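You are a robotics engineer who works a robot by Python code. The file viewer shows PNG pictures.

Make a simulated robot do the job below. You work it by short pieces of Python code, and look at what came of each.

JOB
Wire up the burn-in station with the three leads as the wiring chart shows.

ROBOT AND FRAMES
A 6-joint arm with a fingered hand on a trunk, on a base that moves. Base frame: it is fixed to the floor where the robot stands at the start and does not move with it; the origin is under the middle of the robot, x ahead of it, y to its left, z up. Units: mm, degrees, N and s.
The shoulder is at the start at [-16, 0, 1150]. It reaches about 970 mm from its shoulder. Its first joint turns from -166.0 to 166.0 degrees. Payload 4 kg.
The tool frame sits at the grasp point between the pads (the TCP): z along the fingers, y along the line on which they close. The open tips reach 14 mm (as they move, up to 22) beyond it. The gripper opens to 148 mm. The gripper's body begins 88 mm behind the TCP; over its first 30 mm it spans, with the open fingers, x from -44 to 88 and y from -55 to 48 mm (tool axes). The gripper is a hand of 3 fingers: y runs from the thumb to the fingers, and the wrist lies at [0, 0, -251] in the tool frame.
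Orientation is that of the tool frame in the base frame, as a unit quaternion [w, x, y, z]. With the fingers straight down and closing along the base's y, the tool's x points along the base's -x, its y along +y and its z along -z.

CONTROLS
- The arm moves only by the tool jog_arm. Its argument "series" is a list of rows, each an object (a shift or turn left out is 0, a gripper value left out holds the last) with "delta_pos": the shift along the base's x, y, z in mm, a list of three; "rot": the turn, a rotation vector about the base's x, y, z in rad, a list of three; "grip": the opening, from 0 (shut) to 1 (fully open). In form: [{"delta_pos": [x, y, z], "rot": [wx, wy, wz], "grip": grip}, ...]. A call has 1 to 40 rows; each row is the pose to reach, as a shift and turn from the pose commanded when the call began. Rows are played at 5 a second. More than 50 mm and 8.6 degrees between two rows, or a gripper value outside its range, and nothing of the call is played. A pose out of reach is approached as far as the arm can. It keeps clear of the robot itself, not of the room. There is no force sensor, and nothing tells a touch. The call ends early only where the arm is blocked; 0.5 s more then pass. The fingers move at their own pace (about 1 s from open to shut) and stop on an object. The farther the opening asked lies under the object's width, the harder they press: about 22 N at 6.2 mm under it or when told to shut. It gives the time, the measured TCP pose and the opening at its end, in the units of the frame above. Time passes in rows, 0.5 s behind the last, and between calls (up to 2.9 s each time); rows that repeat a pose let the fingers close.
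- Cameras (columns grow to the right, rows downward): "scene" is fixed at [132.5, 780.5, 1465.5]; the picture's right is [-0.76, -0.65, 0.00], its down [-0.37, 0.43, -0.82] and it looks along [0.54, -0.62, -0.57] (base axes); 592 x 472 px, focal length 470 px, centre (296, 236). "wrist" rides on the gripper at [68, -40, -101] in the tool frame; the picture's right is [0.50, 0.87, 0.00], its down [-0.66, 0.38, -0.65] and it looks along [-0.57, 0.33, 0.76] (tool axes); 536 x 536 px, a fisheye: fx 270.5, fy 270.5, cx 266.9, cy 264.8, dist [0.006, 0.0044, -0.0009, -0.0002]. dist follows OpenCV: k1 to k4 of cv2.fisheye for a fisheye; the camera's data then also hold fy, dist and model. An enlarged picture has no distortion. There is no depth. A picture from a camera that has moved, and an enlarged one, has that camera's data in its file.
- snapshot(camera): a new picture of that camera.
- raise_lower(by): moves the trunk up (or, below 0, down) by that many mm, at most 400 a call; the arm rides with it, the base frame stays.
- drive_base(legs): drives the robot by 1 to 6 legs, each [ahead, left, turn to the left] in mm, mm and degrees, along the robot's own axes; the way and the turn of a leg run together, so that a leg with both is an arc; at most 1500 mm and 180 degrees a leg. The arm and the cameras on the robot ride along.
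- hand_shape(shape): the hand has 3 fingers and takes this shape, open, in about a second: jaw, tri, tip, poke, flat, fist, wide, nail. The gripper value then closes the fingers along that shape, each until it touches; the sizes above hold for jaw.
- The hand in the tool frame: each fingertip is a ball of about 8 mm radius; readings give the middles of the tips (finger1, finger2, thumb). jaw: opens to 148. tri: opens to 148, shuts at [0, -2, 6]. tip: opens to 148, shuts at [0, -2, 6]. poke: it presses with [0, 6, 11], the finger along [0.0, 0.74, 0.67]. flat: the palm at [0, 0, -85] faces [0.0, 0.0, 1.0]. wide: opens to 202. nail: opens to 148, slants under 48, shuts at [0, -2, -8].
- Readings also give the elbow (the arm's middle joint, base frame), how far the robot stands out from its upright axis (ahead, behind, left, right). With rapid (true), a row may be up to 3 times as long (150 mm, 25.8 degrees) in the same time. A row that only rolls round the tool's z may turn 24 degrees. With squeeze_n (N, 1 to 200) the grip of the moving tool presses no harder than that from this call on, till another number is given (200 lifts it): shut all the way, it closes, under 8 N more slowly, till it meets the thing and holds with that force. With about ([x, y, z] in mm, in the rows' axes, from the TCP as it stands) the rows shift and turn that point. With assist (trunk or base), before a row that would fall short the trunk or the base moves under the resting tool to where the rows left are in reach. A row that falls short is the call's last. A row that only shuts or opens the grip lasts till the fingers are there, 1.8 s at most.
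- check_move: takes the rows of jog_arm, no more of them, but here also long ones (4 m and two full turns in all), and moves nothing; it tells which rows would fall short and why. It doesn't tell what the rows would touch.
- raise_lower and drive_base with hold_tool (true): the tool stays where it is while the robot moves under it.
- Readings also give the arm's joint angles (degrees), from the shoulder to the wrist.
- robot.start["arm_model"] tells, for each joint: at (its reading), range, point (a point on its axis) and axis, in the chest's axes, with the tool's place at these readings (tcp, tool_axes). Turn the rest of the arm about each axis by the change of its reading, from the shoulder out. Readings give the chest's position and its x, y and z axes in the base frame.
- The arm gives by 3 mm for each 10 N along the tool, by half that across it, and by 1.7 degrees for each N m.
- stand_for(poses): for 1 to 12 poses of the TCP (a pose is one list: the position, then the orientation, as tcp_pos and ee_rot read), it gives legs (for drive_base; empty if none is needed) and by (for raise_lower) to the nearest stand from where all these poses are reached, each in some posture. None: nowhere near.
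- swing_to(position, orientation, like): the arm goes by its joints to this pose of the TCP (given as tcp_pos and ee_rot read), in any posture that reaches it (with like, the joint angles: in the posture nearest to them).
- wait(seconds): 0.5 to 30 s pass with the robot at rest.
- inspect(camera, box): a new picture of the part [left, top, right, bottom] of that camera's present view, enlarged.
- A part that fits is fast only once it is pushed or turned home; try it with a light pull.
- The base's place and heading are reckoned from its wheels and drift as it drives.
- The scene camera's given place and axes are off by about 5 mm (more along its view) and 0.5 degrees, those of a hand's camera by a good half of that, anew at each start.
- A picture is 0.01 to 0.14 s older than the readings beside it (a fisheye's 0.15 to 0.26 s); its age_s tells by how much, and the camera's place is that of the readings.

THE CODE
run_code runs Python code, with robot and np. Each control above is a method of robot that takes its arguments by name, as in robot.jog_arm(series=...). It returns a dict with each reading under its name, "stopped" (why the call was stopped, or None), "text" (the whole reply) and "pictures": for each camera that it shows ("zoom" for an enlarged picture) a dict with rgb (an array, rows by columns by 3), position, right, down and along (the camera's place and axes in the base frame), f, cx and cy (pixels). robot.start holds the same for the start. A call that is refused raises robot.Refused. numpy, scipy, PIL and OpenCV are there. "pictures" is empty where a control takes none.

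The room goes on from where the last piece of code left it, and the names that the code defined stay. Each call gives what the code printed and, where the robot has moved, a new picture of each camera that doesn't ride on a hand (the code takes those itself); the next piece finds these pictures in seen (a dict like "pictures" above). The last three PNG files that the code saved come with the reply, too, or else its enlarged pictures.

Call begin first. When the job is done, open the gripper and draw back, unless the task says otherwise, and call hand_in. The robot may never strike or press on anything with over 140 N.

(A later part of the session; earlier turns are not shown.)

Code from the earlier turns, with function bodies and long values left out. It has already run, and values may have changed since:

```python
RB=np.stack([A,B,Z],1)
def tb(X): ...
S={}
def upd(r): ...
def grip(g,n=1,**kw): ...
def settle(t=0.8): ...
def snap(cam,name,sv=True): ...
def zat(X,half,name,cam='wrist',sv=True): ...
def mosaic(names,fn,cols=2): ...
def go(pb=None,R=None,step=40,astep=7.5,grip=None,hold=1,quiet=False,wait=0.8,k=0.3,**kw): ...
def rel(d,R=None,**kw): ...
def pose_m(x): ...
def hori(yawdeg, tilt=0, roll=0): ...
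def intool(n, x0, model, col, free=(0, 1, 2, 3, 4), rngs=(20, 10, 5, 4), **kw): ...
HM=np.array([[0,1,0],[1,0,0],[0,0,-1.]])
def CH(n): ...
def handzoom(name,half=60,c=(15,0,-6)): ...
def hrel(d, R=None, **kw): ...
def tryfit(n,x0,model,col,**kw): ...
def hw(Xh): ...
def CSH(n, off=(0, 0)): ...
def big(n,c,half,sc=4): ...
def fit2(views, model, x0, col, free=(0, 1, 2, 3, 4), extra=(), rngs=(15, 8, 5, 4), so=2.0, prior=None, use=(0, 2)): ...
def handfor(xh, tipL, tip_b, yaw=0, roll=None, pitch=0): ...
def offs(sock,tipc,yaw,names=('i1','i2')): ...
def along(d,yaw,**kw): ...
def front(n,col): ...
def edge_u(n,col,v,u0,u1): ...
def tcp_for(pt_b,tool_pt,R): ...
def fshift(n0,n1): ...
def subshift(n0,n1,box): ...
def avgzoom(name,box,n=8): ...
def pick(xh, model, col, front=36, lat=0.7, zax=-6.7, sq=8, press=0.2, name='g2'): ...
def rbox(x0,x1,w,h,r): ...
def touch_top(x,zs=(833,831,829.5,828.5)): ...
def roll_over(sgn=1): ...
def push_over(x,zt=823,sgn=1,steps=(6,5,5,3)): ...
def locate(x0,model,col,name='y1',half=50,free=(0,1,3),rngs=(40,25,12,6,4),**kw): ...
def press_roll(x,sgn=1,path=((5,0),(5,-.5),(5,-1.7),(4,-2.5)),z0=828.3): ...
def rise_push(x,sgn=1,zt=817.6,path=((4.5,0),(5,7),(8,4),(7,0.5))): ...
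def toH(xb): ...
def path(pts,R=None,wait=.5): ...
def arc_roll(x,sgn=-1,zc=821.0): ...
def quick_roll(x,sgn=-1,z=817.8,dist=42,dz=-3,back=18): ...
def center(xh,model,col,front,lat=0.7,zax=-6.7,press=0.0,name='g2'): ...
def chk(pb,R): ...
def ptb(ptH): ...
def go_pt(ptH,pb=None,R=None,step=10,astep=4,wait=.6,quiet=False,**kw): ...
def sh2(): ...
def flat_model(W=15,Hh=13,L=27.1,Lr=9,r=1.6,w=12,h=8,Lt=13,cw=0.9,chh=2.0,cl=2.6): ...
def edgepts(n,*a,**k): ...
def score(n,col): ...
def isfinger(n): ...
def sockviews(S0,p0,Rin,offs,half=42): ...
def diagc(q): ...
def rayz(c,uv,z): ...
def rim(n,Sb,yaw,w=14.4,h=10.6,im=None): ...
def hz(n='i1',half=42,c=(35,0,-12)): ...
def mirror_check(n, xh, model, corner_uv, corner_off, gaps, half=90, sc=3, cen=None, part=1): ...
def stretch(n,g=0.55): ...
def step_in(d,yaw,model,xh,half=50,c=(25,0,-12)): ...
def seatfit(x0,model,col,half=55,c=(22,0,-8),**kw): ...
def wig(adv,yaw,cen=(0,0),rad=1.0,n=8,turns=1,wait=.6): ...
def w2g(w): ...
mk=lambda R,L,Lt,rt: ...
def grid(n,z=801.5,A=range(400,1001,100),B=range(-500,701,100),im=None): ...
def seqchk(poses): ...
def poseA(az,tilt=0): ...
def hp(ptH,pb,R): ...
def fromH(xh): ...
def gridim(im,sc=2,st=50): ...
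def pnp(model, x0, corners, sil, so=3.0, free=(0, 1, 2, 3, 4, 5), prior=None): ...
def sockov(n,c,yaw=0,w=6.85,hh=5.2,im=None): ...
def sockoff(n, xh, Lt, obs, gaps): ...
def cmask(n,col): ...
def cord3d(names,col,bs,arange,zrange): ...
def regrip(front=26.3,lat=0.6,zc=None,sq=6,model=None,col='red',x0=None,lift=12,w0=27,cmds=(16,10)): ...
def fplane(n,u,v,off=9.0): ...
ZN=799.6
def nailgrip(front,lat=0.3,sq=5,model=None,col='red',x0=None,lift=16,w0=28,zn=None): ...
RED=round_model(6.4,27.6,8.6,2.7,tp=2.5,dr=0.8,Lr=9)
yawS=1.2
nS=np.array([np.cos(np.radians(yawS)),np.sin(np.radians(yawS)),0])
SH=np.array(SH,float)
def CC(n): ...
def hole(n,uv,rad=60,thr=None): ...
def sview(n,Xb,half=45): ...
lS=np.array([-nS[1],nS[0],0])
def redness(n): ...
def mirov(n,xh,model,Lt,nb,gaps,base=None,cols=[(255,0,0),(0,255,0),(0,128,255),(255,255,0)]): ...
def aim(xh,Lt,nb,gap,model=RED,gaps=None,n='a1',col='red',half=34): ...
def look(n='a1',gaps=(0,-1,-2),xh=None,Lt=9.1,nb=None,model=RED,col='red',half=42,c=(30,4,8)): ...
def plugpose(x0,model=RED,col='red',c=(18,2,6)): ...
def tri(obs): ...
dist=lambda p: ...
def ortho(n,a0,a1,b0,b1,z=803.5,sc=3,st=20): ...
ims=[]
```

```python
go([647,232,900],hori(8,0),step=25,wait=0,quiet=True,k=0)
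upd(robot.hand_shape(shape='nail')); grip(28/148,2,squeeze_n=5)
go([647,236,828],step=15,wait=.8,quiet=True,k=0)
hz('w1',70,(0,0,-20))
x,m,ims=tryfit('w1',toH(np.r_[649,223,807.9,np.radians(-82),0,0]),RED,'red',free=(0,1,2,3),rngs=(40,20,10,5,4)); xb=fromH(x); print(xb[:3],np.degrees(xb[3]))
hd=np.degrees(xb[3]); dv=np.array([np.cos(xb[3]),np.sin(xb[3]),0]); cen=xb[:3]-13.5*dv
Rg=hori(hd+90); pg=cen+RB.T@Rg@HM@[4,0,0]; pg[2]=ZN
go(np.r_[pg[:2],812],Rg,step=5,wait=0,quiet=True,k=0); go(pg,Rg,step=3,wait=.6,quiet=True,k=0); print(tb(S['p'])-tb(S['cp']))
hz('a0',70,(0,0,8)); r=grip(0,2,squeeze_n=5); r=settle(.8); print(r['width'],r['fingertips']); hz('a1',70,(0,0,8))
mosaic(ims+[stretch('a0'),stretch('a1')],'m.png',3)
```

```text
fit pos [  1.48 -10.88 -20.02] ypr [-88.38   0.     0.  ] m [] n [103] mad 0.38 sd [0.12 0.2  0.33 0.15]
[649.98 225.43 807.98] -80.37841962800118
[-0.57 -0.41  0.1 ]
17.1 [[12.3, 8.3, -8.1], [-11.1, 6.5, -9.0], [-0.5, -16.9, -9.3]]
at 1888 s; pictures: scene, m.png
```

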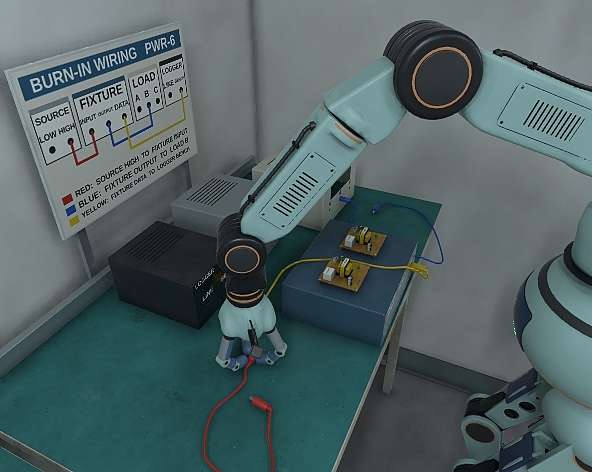

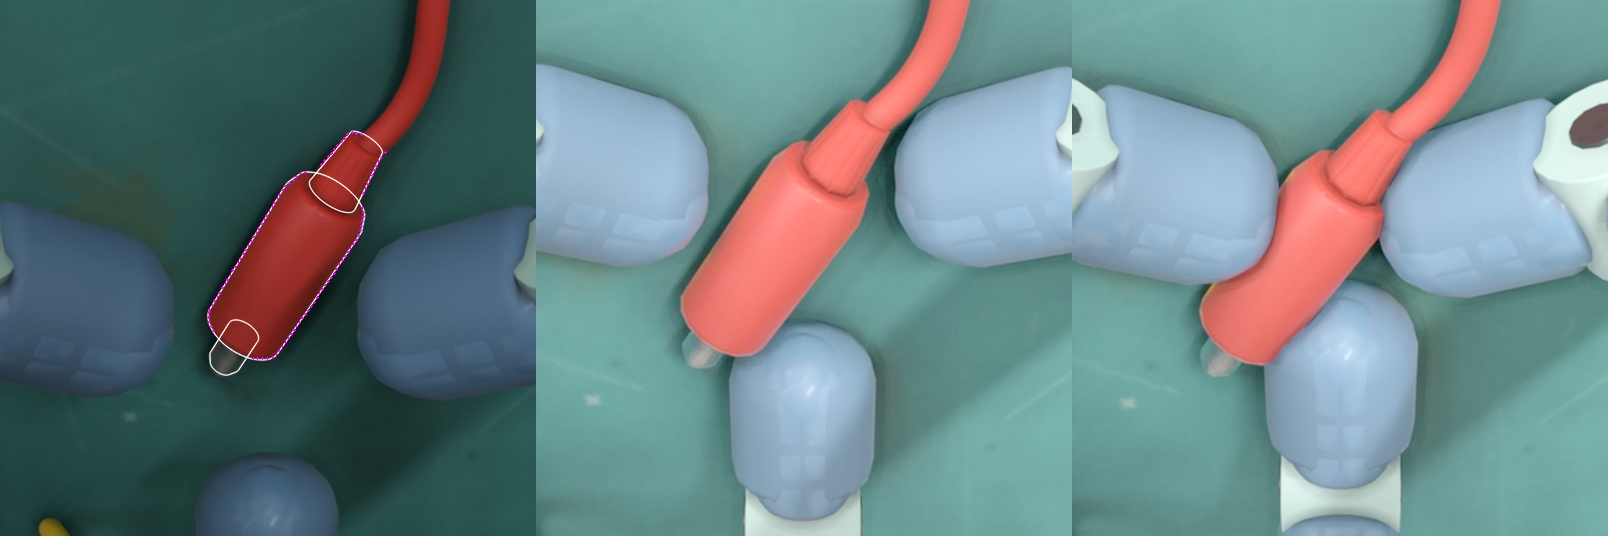

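```python
r=rel([0,0,4],step=4,wait=0,quiet=True)
RE=np.array([-4,22,8.]); p0=ptb(RE)
r=go_pt(RE,p0+[10,8,0],hori(hd+90+74),step=4,astep=4,wait=.6); print(r['width'])
r=rel([0,0,-4],step=4,wait=.5,quiet=True)
grip(30/148,2); settle(.6)
r=rel([0,0,40],step=8,wait=0,quiet=True)
go([660,200,960],hori(0,0),step=25,wait=1.0,quiet=True,k=0)
zat([640,290,805],150,'w1','wrist',False)
mosaic([ortho('w1',520,760,160,440,sc=3)],'m.png',1)
```

```text
t 1893.5 tcp [676.55 269.35 803.5 ] err [ 0.19 -0.61 -0.1 ] rot err [-0.2   0.16 -0.22] y [ 0.11  0.99 -0.  ] z [-0. -0. -1.] w 15.8 stop None J [-29.7, 60.8, 0.0, 68.6, -4.1, 45.9, -50.6]
15.8
at 1902 s; pictures: scene, m.png
```

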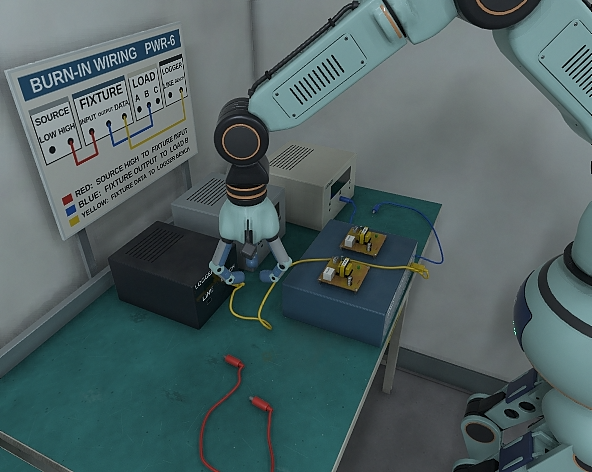

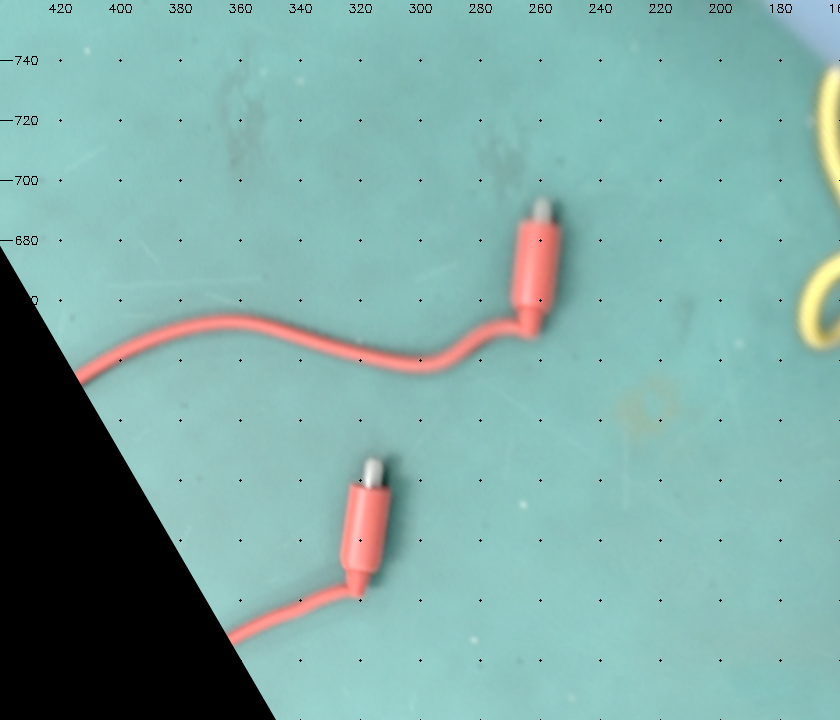

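```python
def hover(front_b,hdg,model=RED,col='red',front=29,zs=807.9,zh=826):
    Rg=hori(hdg); pg=np.r_[front_b,zs]-RB.T@Rg@HM@[front,0.3,0]
    grip(28/148,1,squeeze_n=5)
    go(np.r_[pg[:2],max(880,tb(S['cp'])[2]-60)],Rg,step=25,wait=0,quiet=True,k=0); go(np.r_[pg[:2],zh],Rg,step=15,wait=.8,quiet=True,k=0)
    hz('w1',70,(18,0,zs-zh))
    x,m,ims=tryfit('w1',toH(np.r_[front_b,zs,np.radians(hdg),0,0]),model,col,free=(0,1,2,3),rngs=(40,20,10,5,4)); xb=fromH(x); print(xb[:3],np.degrees(xb[3]))
    Rg=hori(np.degrees(xb[3])); pg=xb[:3]-RB.T@Rg@HM@[front,0.3,0]
    go(np.r_[pg[:2],812],Rg,step=5,wait=0,quiet=True,k=0); go(np.r_[pg[:2],ZN+2.5],Rg,step=3,wait=.5,quiet=True,k=0)
    return xb
xb=hover([686,261],-6)
nailgrip(29,x0=list(toH(xb)))
xq,ims=plugpose([30.5,1.5,6.8,0.04,0.07,0])
```

```text
fit pos [ 27.57   0.77 -17.56] ypr [-0.44  0.    0.  ] m [] n [66] mad 0.13 sd [0.18 0.37 0.54 0.3 ]
[684.63 261.62 808.44] -6.435396453660612
fit pos [29.64 -0.13  5.5 ] ypr [0.13 0.   0.  ] m [] n [127] mad 0.33 sd [0.09 0.11 0.14 0.12]
t 1911.4 tcp [656.45 262.01 800.2 ] err [ 0.09 -2.    0.6 ] rot err [-0.06  0.1  -0.29] y [ 0.99 -0.11 -0.  ] z [-0. -0. -1.] w 27.7 stop None J [-30.1, 58.4, 0.0, 75.0, -4.6, 41.6, 40.3]
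fit pos [28.6   0.4   7.63] ypr [0.12 0.   0.  ] m [] n [133] mad 0.35 sd [0.1  0.11 0.14 0.12]
12.3 [[12.0, 5.6, -7.8], [-12.2, 5.7, -7.7], [-0.5, -12.6, -8.8]] [656.52 261.88 800.1 ]
12.2 [[12.0, 5.6, -7.8], [-12.2, 5.7, -7.7], [-0.5, -12.6, -8.8]]
12.2 [[12.0, 5.6, -7.8], [-12.2, 5.7, -7.7], [-0.5, -12.6, -8.8]]
fit pos [37.22  0.49  7.08] ypr [-1.43  3.3   0.  ] off [-0.21 -1.59] n [63, 4] mad 0.1 sd [0.23 0.25 0.3  1.13 1.36]
world yaw -8.0 nose-up -3.4 rot err [-0.06  0.1  -0.29]
at 1918 s; pictures: scene, m.png
```

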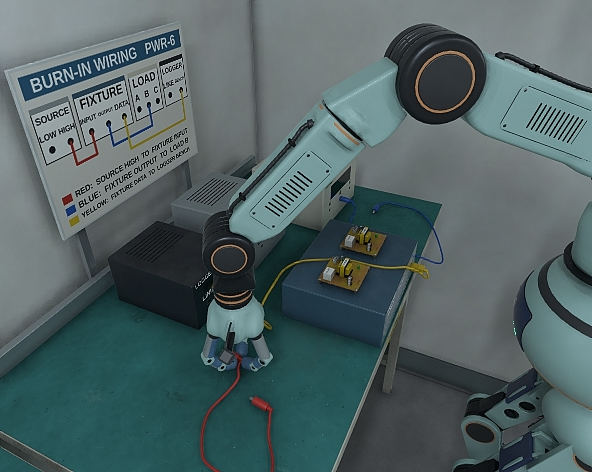

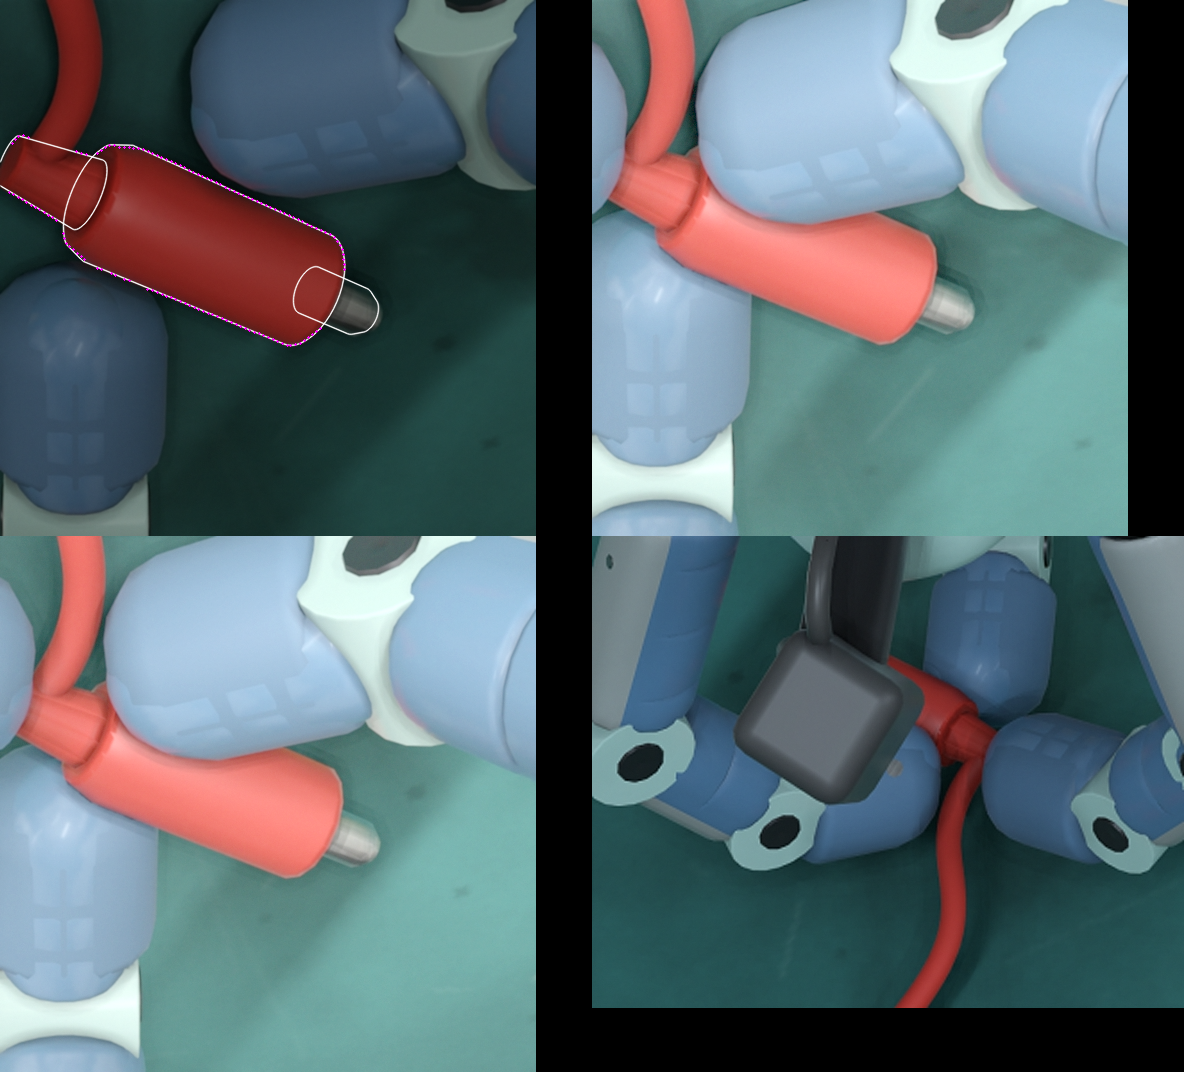

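```python
r=settle(.5); print(r['width'],r['fingertips'])
hz('i1',50,(20,0,6)); x,m,ims=tryfit('i1',[28.5,0.4,7.2,0,0,0],RED,'red',free=(0,1,2,3,4))
mosaic([stretch('i1')]+ims,'m.png',2)
```

```text
12.2 [[12.0, 5.6, -7.8], [-12.2, 5.7, -7.7], [-0.5, -12.6, -8.8]]
fit pos [27.9   0.57  7.36] ypr [-2.    4.16  0.  ] m [] n [69] mad 0.15 sd [0.23 0.14 0.19 0.96 1.11]
at 1918 s; pictures: scene, m.png
```

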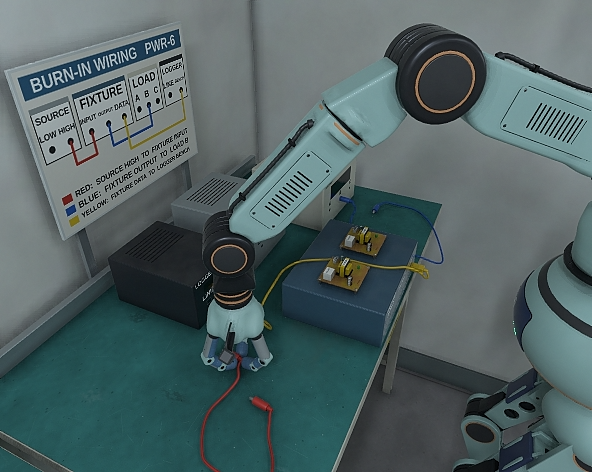

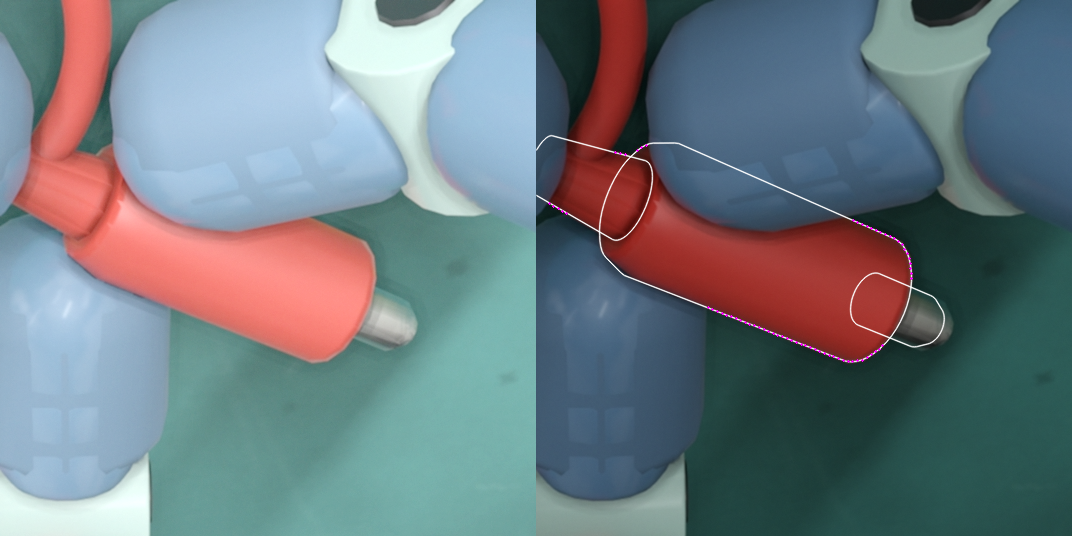

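```python
p=tb(S['cp']); go([p[0],p[1],ZN+0.5],step=5,wait=.5,quiet=True,k=0)
nailgrip(31.3,x0=[28,0.5,7.5,0,0,0])
hz('i1',50,(20,0,6)); x,m,ims=tryfit('i1',[30.5,0.4,7.2,0,0,0],RED,'red',free=(0,1,2,3,4))
```

```text
fit pos [29.45  0.53  7.49] ypr [0.67 0.   0.  ] m [] n [138] mad 0.38 sd [0.09 0.1  0.14 0.11]
t 1923.2 tcp [654.79 263.84 799.8 ] err [ 0.28 -0.24  0.2 ] rot err [0.   0.   0.02] y [ 1.  -0.1  0. ] z [ 0.  0. -1.] w 28.8 stop None J [-30.2, 58.2, 0.0, 75.5, -4.6, 41.3, 39.4]
fit pos [31.64  0.11  7.63] ypr [-0.34  0.    0.  ] m [] n [149] mad 0.38 sd [0.09 0.1  0.13 0.11]
10.1 [[11.6, 7.5, -9.4], [-11.7, 5.6, -9.3], [0.5, -9.9, -8.7]] [654.69 263.86 799.6 ]
10.1 [[11.6, 7.5, -9.4], [-11.7, 5.6, -9.3], [0.5, -9.9, -8.7]]
10.1 [[11.6, 7.5, -9.4], [-11.7, 5.6, -9.3], [0.5, -9.9, -8.7]]
fit pos [31.72  1.13  7.78] ypr [-1.37  4.55  0.  ] m [] n [74] mad 0.05 sd [0.21 0.19 0.25 1.38 1.62]
at 1929 s; pictures: scene, m.png
```

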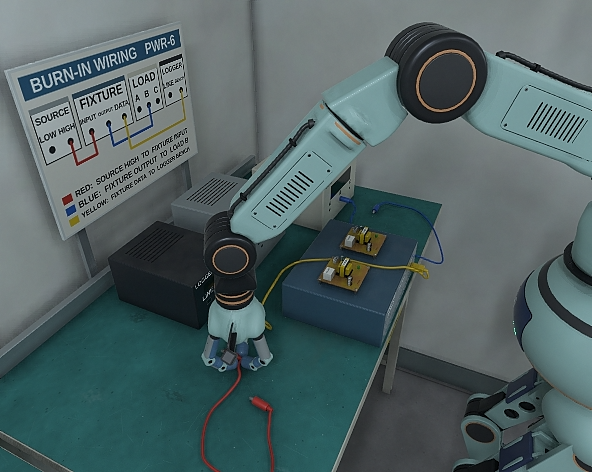

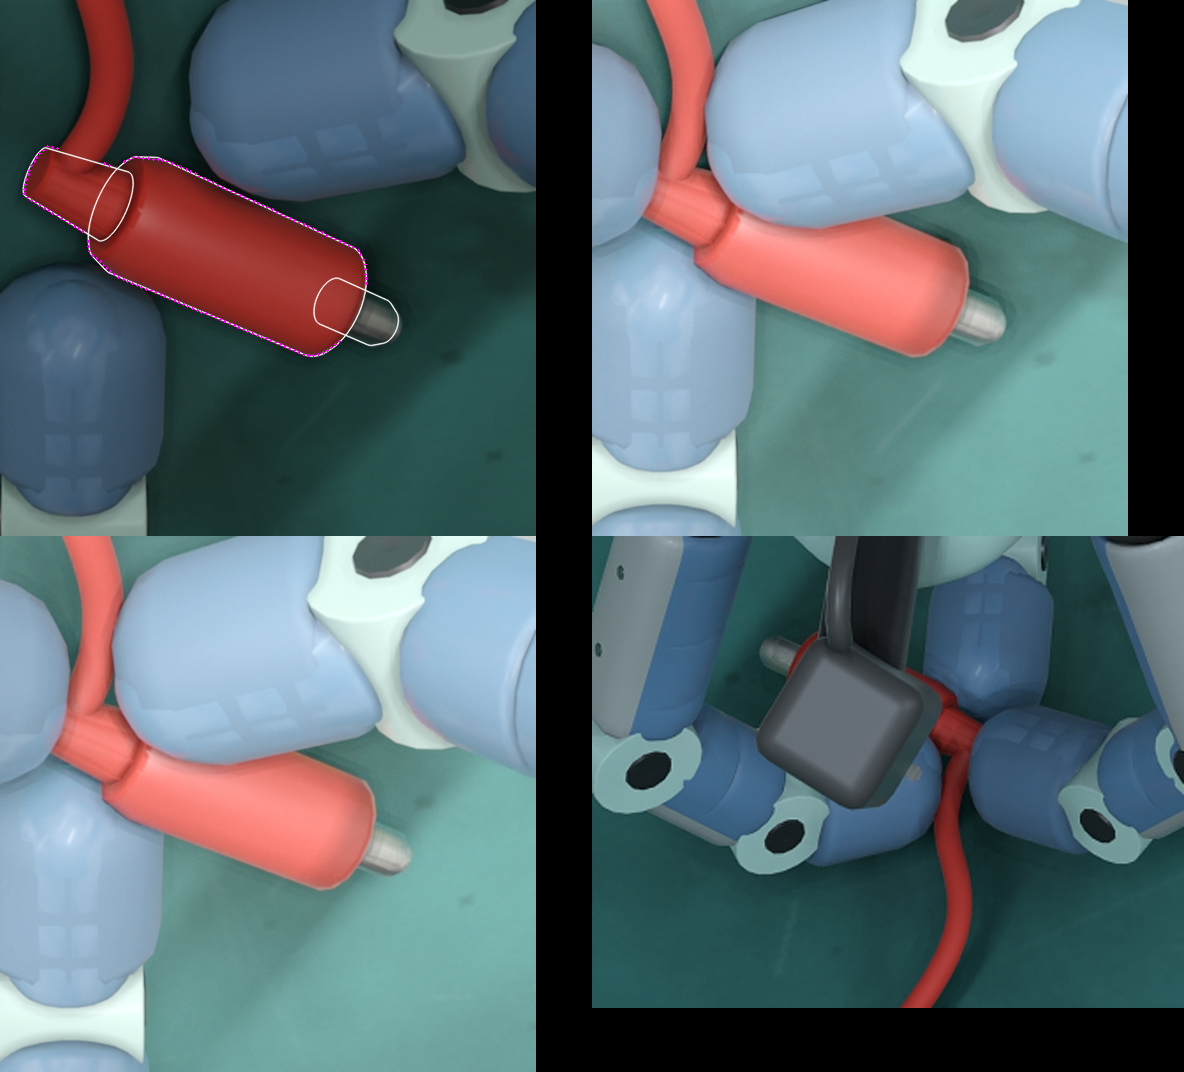

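```python
ims=[]
for p,h,t in [([690,240,900],-4,0),([715,130,950],-2,0),([718,10,955],0,2),([718,-98,955],1,3)]:
    r=go(p,hori(h,t),step=10,astep=3,wait=.6,quiet=True,k=0); print(tb(S['p'])-tb(S['cp']),r['width'])
    snap('scene','s1',False); ims.append(stretch('s1'))
mosaic(ims,'m2.png',2)
xq,ims=plugpose([31.7,1.1,7.7,-0.02,0.07,0],c=(22,2,6)); mosaic(ims,'m.png',2)
```

```text
[ 0.35 -1.24  0.4 ] 10.1
[ 1.66 -0.84 -0.3 ] 10.1
[-0.24 -0.37 -0.5 ] 10.1
[ 0.07 -1.58  0.1 ] 10.0
fit pos [32.01  0.96  7.55] ypr [-0.42  3.45  0.  ] off [0.5  0.12] n [108, 30] mad 0.16 sd [0.05 0.04 0.06 0.2  0.22]
world yaw 0.5 nose-up -0.4 rot err [-0.04 -0.03 -0.08]
at 1943 s; pictures: scene, m2.png, m.png
```

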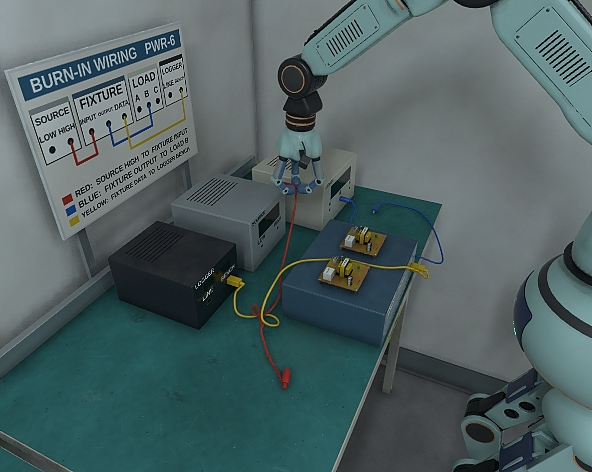

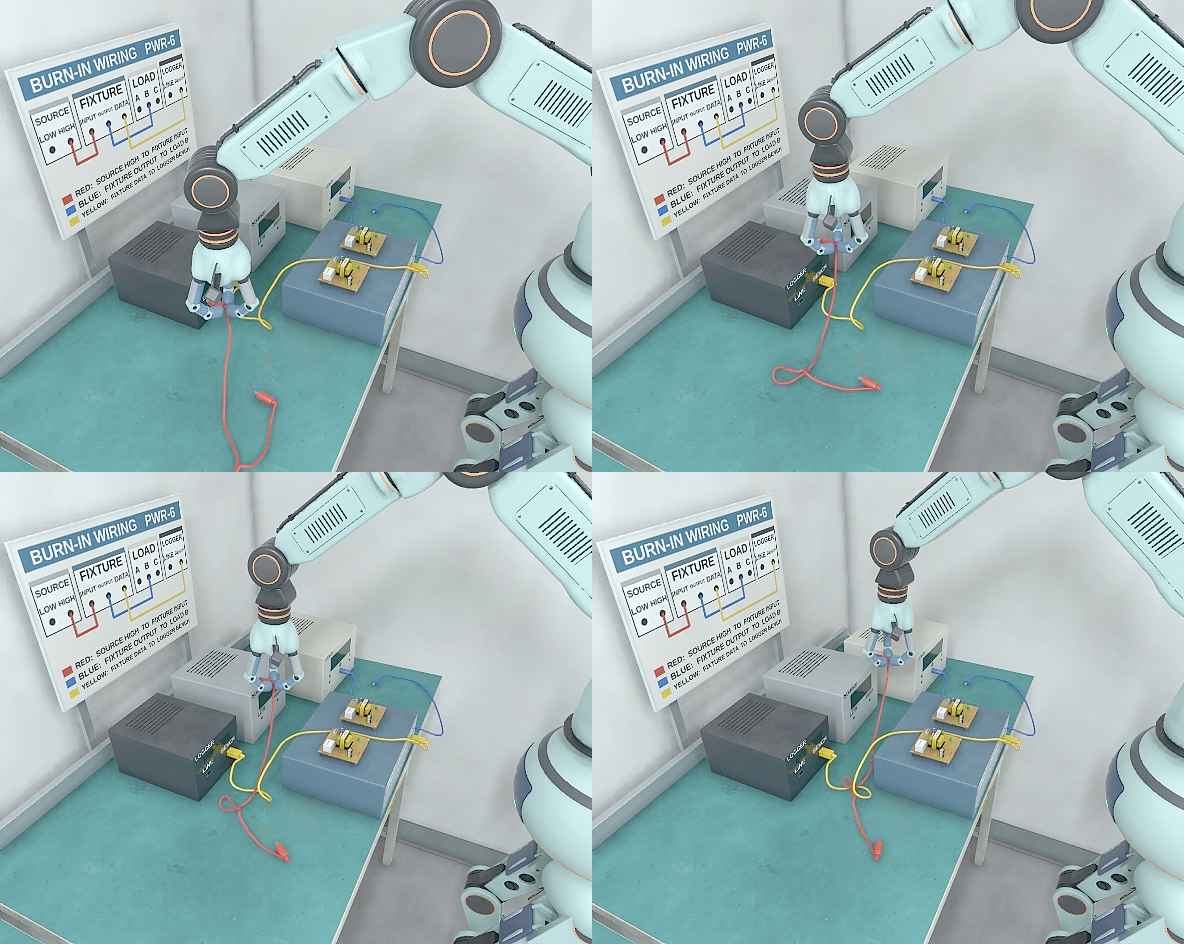

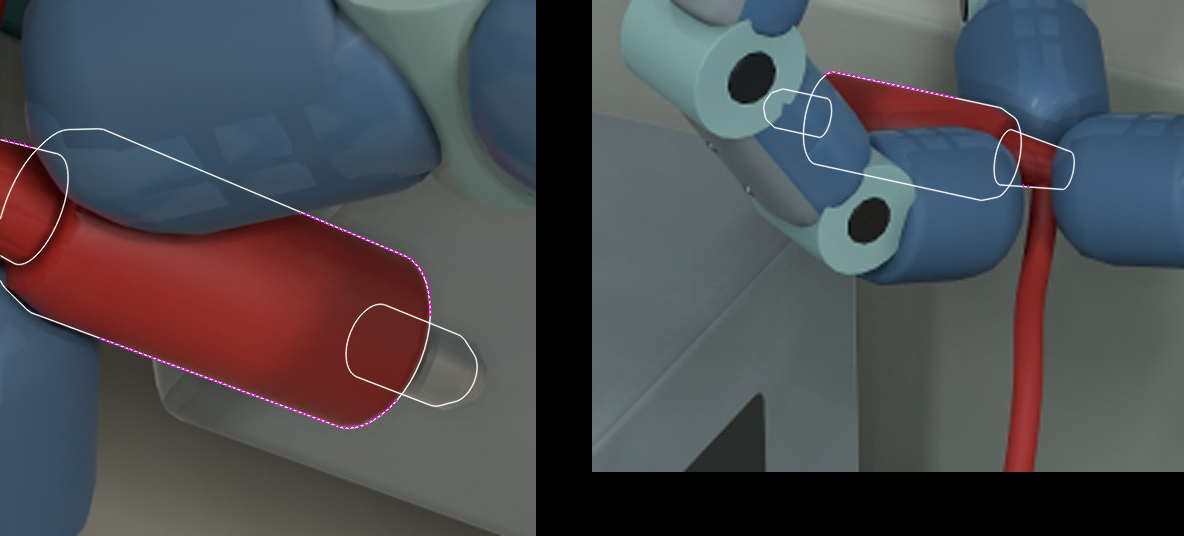

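```python
xhR=xq.copy(); t_,R_=pose_m(xhR); tipR=t_+R_@[9.1,0,0]; print(tipR)
SHc=SH+1.0*lS+[0,0,.7]
Rh=hori(yawS,6)
go_pt(tipR,SHc-5.5*nS+[0,0,100],Rh,step=6,astep=2,wait=.5); print(tb(S['cp']))
for dz in [50,15,0]:
    r=go_pt(tipR,SHc-5.5*nS+[0,0,dz],Rh,step=6,wait=.8,quiet=True); print(dz,tb(S['p'])-tb(S['cp']),r['width'])
hz('i1',40,(24,2,6)); x,m,_=tryfit('i1',xhR,RED,'red',free=(0,1,2))
ims=aim(xhR,9.1,nS,5.5); mosaic([gridim(i,1.5) for i in ims],'m.png',2)
```

```text
[41.09  0.89  7.01]
t 1944.7 tcp [ 720.18 -100.92  934.9 ] err [ 0.61 -1.67 -0.54] rot err [-0.14  0.2  -0.03] y [0.99 0.02 0.1 ] z [ 0.1  -0.   -0.99] w 10.0 stop None J [5.7, 38.1, 0.0, 89.5, 1.8, 40.8, -7.8]
[719.57 -99.25 935.44]
50 [ 0.34 -0.45  0.26] 10.0
15 [ 0.06 -1.41 -1.64] 10.1
0 [ 0.23 -0.83 -0.94] 10.1
fit pos [32.16  0.86  7.43] ypr [-0.42  3.45  0.  ] m [] n [96] mad 0.15 sd [0.14 0.12 0.16]
gap 4.5 left 1.69 up 0.43 ax [58.6 85.7]
gap 5.5 left 0.98 up -0.46 ax [58.6 85.7]
gap 6.5 left 0.27 up -1.35 ax [58.6 85.7]
at 1952 s; pictures: scene, m.png
```

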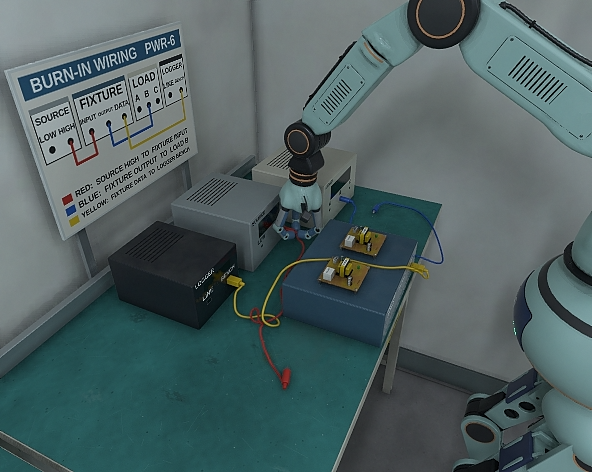

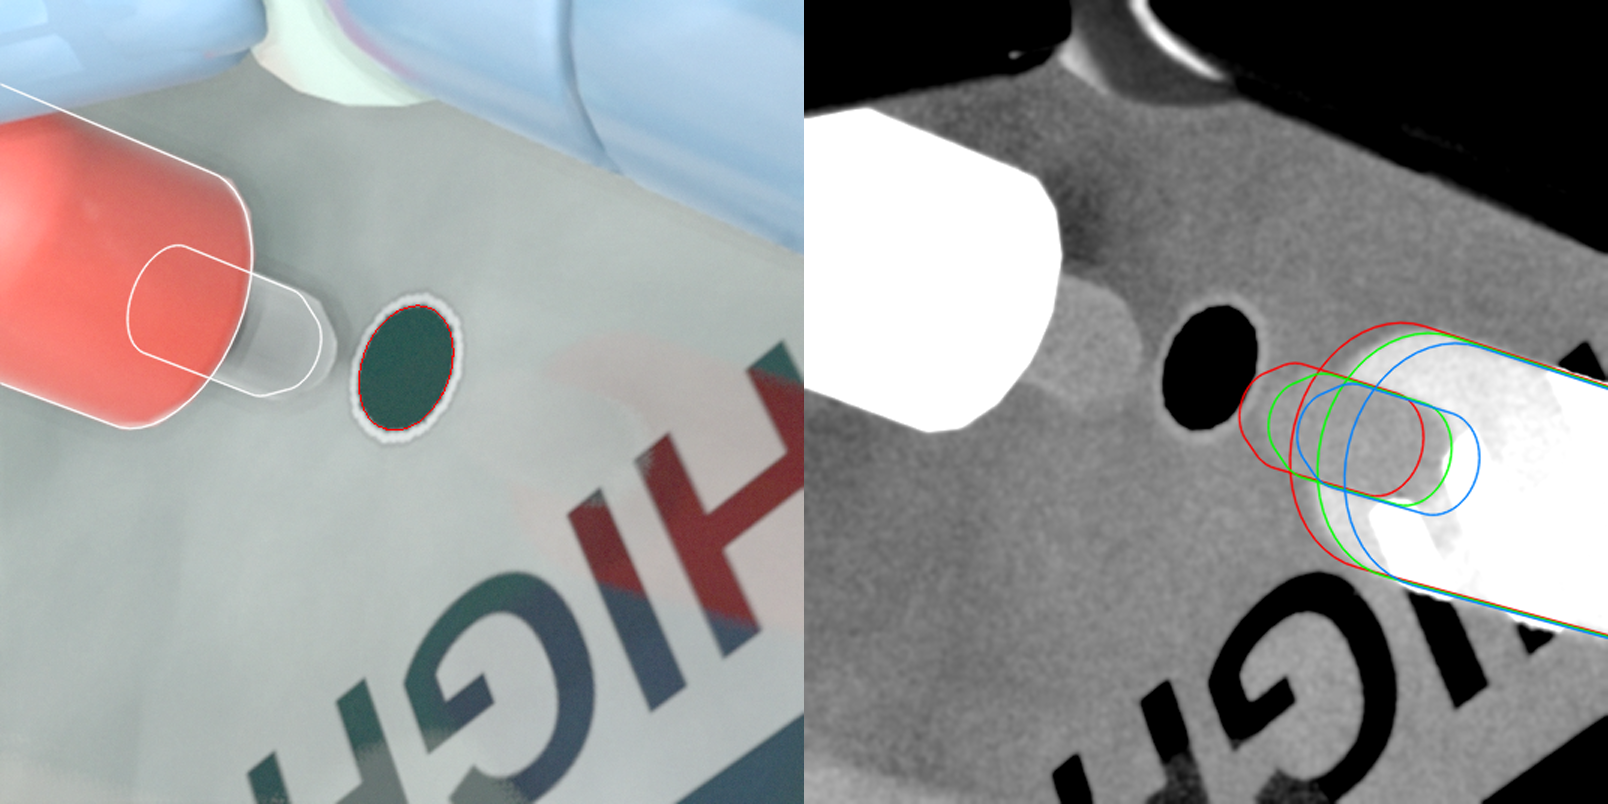

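```python
r=rel(1.3*lS,step=1,wait=.8,quiet=True)
ims=aim(xhR,9.1,nS,5.0)
r=rel(5.0*nS,step=1.5,wait=.8,quiet=True); print(tb(S['p'])-tb(S['cp']),r['fingertips'])
x,ims2=look(gaps=(1,0,-1))
mosaic([gridim(i,1.3) for i in ims+ims2],'m.png',2)
```

```text
gap 4.0 left 0.11 up 0.71 ax [58.4 85.5]
gap 5.0 left -0.62 up -0.18 ax [58.4 85.5]
gap 6.0 left -1.35 up -1.07 ax [58.4 85.5]
[-0.53 -0.22 -1.34] [[11.6, 7.5, -9.4], [-11.7, 5.6, -9.3], [0.5, -9.9, -8.7]]
fit pos [32.18  0.83  7.4 ] ypr [-0.42  3.45  0.  ] m [] n [83] mad 0.13 sd [0.16 0.14 0.18]
at 1955 s; pictures: scene, m.png
```

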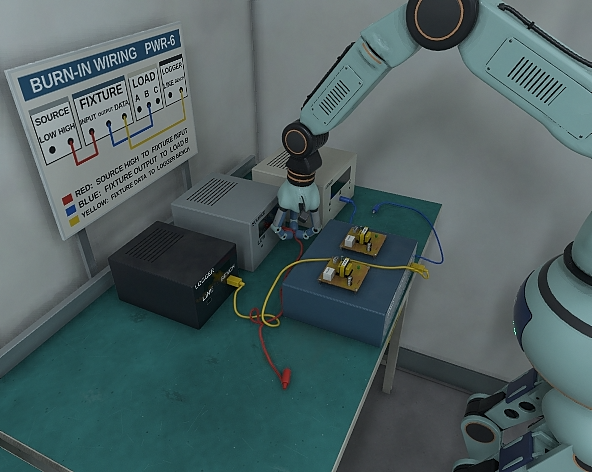

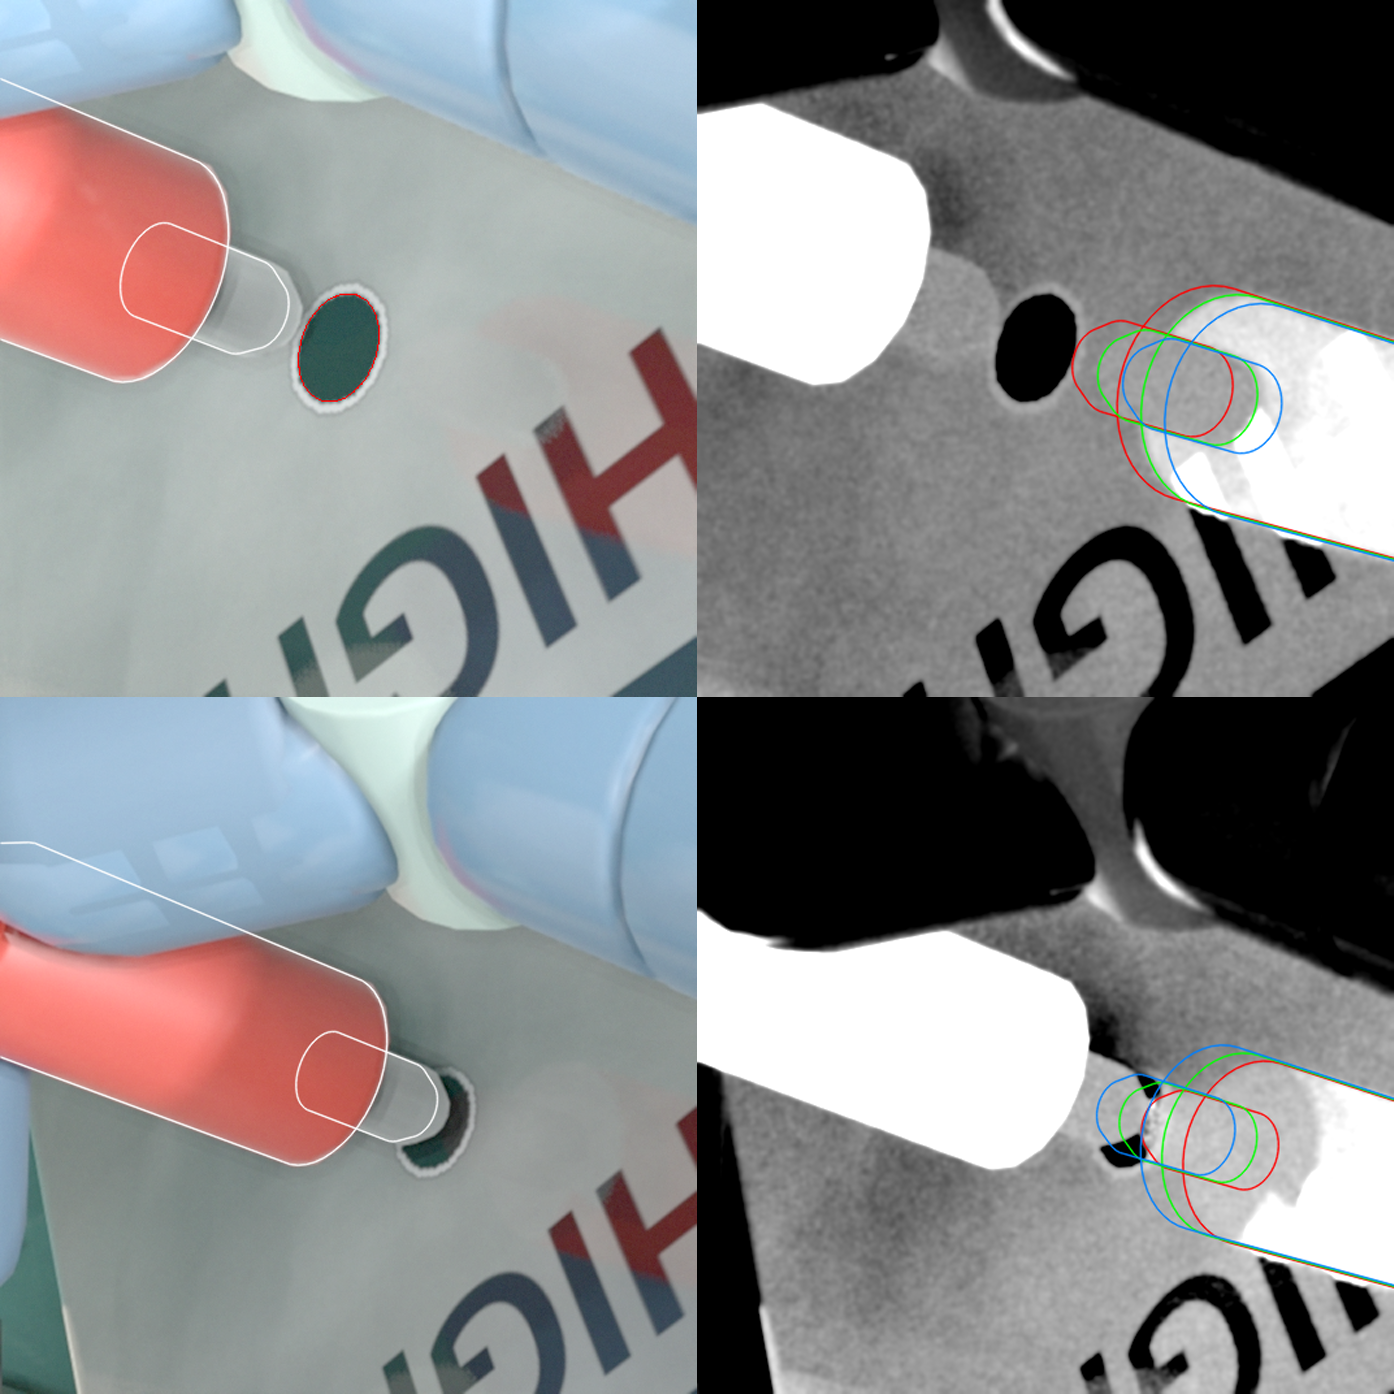

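```python
r=rel(-0.8*lS,step=1,wait=.5,quiet=True)
r=wig(1.8,yawS,rad=0.6,n=8,wait=.8); print(tb(S['p'])-tb(S['cp']),r['fingertips'])
x,ims=look(gaps=(0,-1,-2))
r=grip(0,2,squeeze_n=9)
r=wig(1.5,yawS,rad=0.6,n=8,wait=.8); print(tb(S['p'])-tb(S['cp']),r['fingertips'])
x,ims2=look(gaps=(-1,-2,-3))
mosaic([gridim(i,1.3) for i in ims+ims2],'m.png',2)
```

```text
[-0.81 -0.63 -0.54] [[11.6, 6.5, -9.1], [-11.7, 5.6, -9.3], [0.5, -9.9, -8.7]]
fit pos [31.56  1.24  7.64] ypr [-0.42  3.45  0.  ] m [] n [82] mad 0.51 sd [0.18 0.16 0.21]
[-0.19 -0.54 -1.04] [[12.2, 5.5, -8.8], [-12.1, 5.1, -8.8], [-0.3, -8.6, -9.4]]
fit pos [31.3   1.05  7.87] ypr [-0.42  3.45  0.  ] m [] n [84] mad 0.37 sd [0.18 0.16 0.2 ]
at 1962 s; pictures: scene, m.png
```

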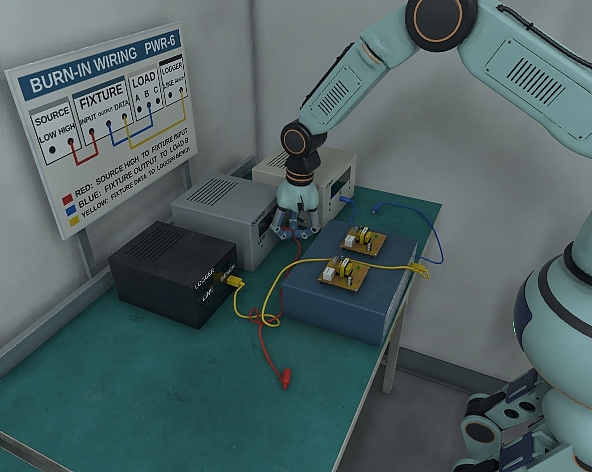

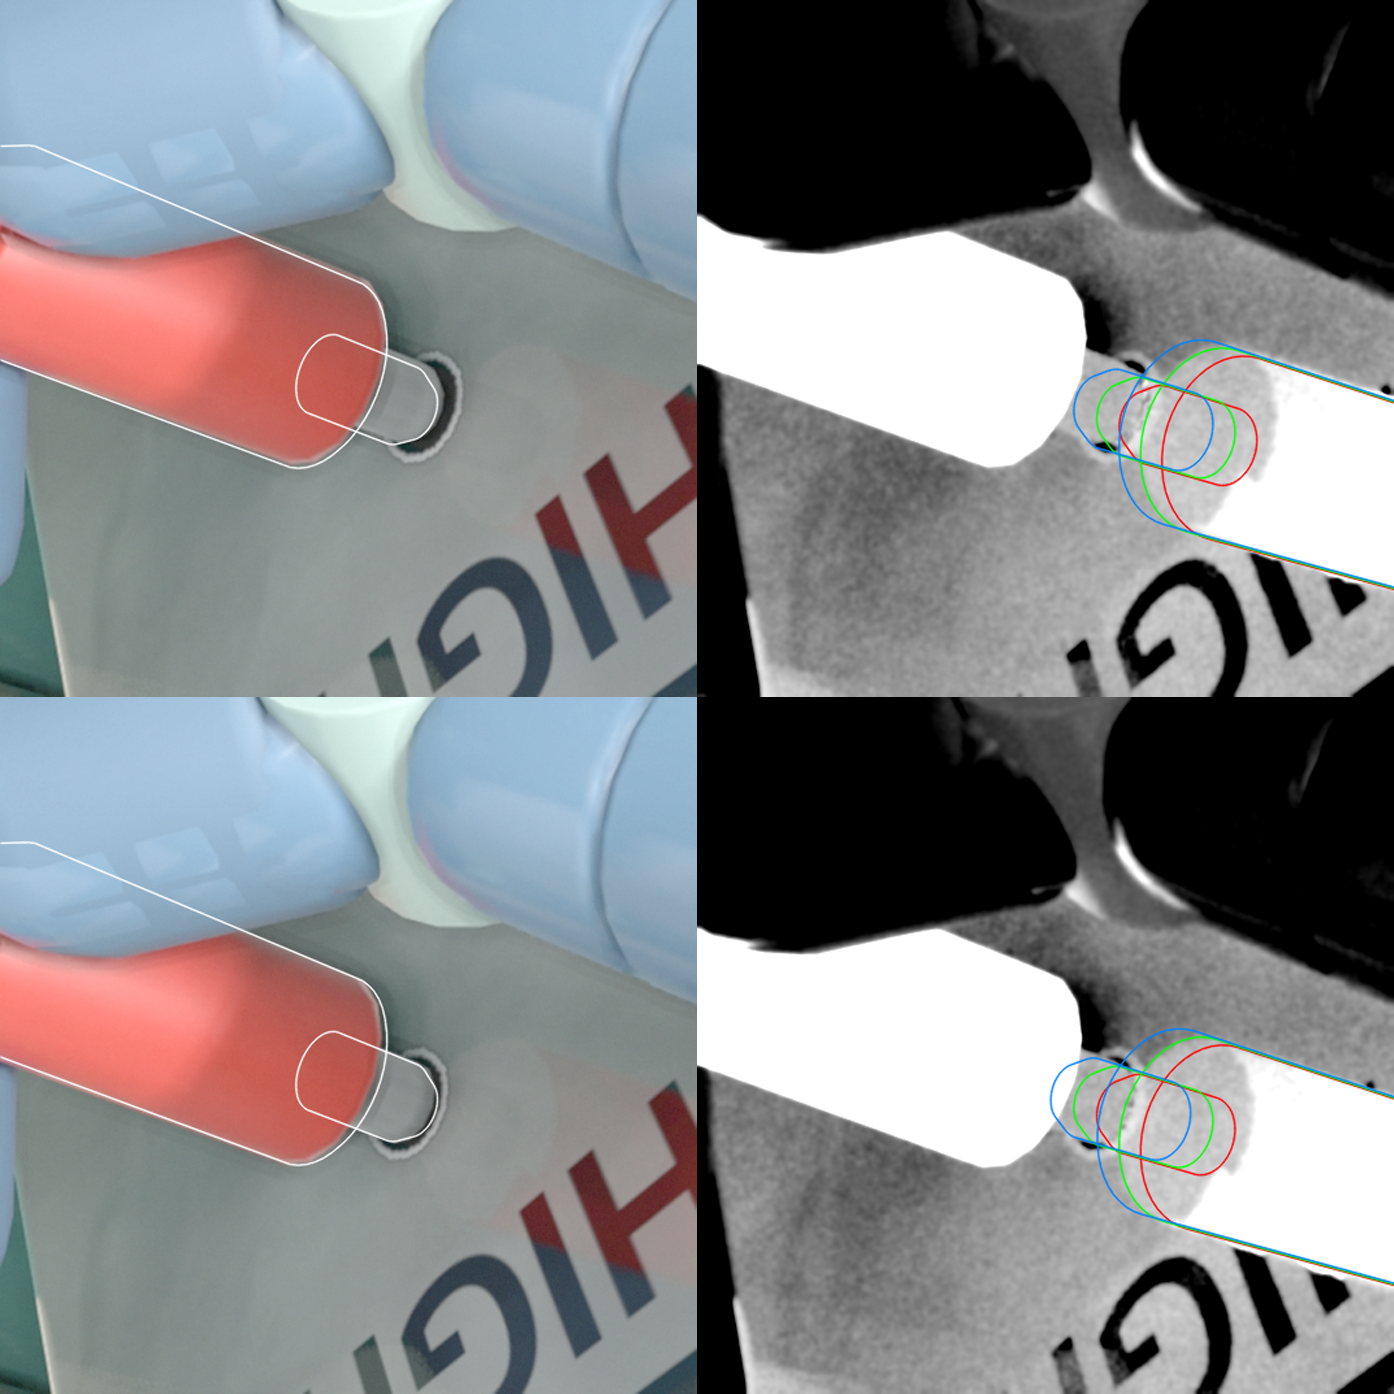

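```python
def step_in(adv,tilt,yaw,xq,sq=None,model=RED,col='red',Lt=9.1,cen=(0,0),rad=0.7,PIN=(4,0.8,9),c=(22,2,6),lk=(30,4,8)):
    nb=np.array([np.cos(np.radians(yaw)),np.sin(np.radians(yaw)),0])
    if sq: grip(0,2,squeeze_n=sq)
    if tilt is not None: go_pt(PIN,ptb(PIN),hori(yaw,tilt),astep=1,wait=0,quiet=True)
    r=wig(adv,yaw,cen=cen,rad=rad,n=8,wait=.8); print('err',tb(S['p'])-tb(S['cp']),r['width'],r['fingertips'])
    try: xq,_=plugpose(xq,model,col,c=c)
    except Exception as e: print(e)
    hz('a1',42,lk)
    return xq,gridim(stretch('a1'),1.3)
ims=[]
xq,im=step_in(1.5,None,yawS,xq,cen=(0,.5)); ims.append(im)
xq,im=step_in(1.5,9,yawS,xq,sq=12,cen=(0,.7)); ims.append(im)
mosaic(ims,'m.png',2)
```

```text
err [ 0.56 -1.42 -1.14] 9.4 [[12.2, 5.5, -8.8], [-12.1, 5.1, -8.8], [0.2, -10.3, -9.0]]
fit pos [30.95  1.28  6.98] ypr [0.2  5.23 0.  ] off [-1.04  1.08] n [100, 29] mad 0.12 sd [0.06 0.05 0.07 0.29 0.31]
world yaw 1.4 nose-up 0.5 rot err [-0.21  0.29 -0.03]
err [-2.52  0.2  -1.09] 3.1 [[9.3, 2.2, -9.5], [-8.8, 2.2, -9.9], [-0.6, -7.9, -9.2]]
fit pos [33.07  1.06  5.48] ypr [-0.47  6.26  0.  ] off [-0.3   1.05] n [107, 25] mad 0.18 sd [0.06 0.05 0.07 0.31 0.34]
world yaw 0.6 nose-up 2.4 rot err [-0.16  0.33 -0.17]
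at 1969 s; pictures: scene, m.png
```

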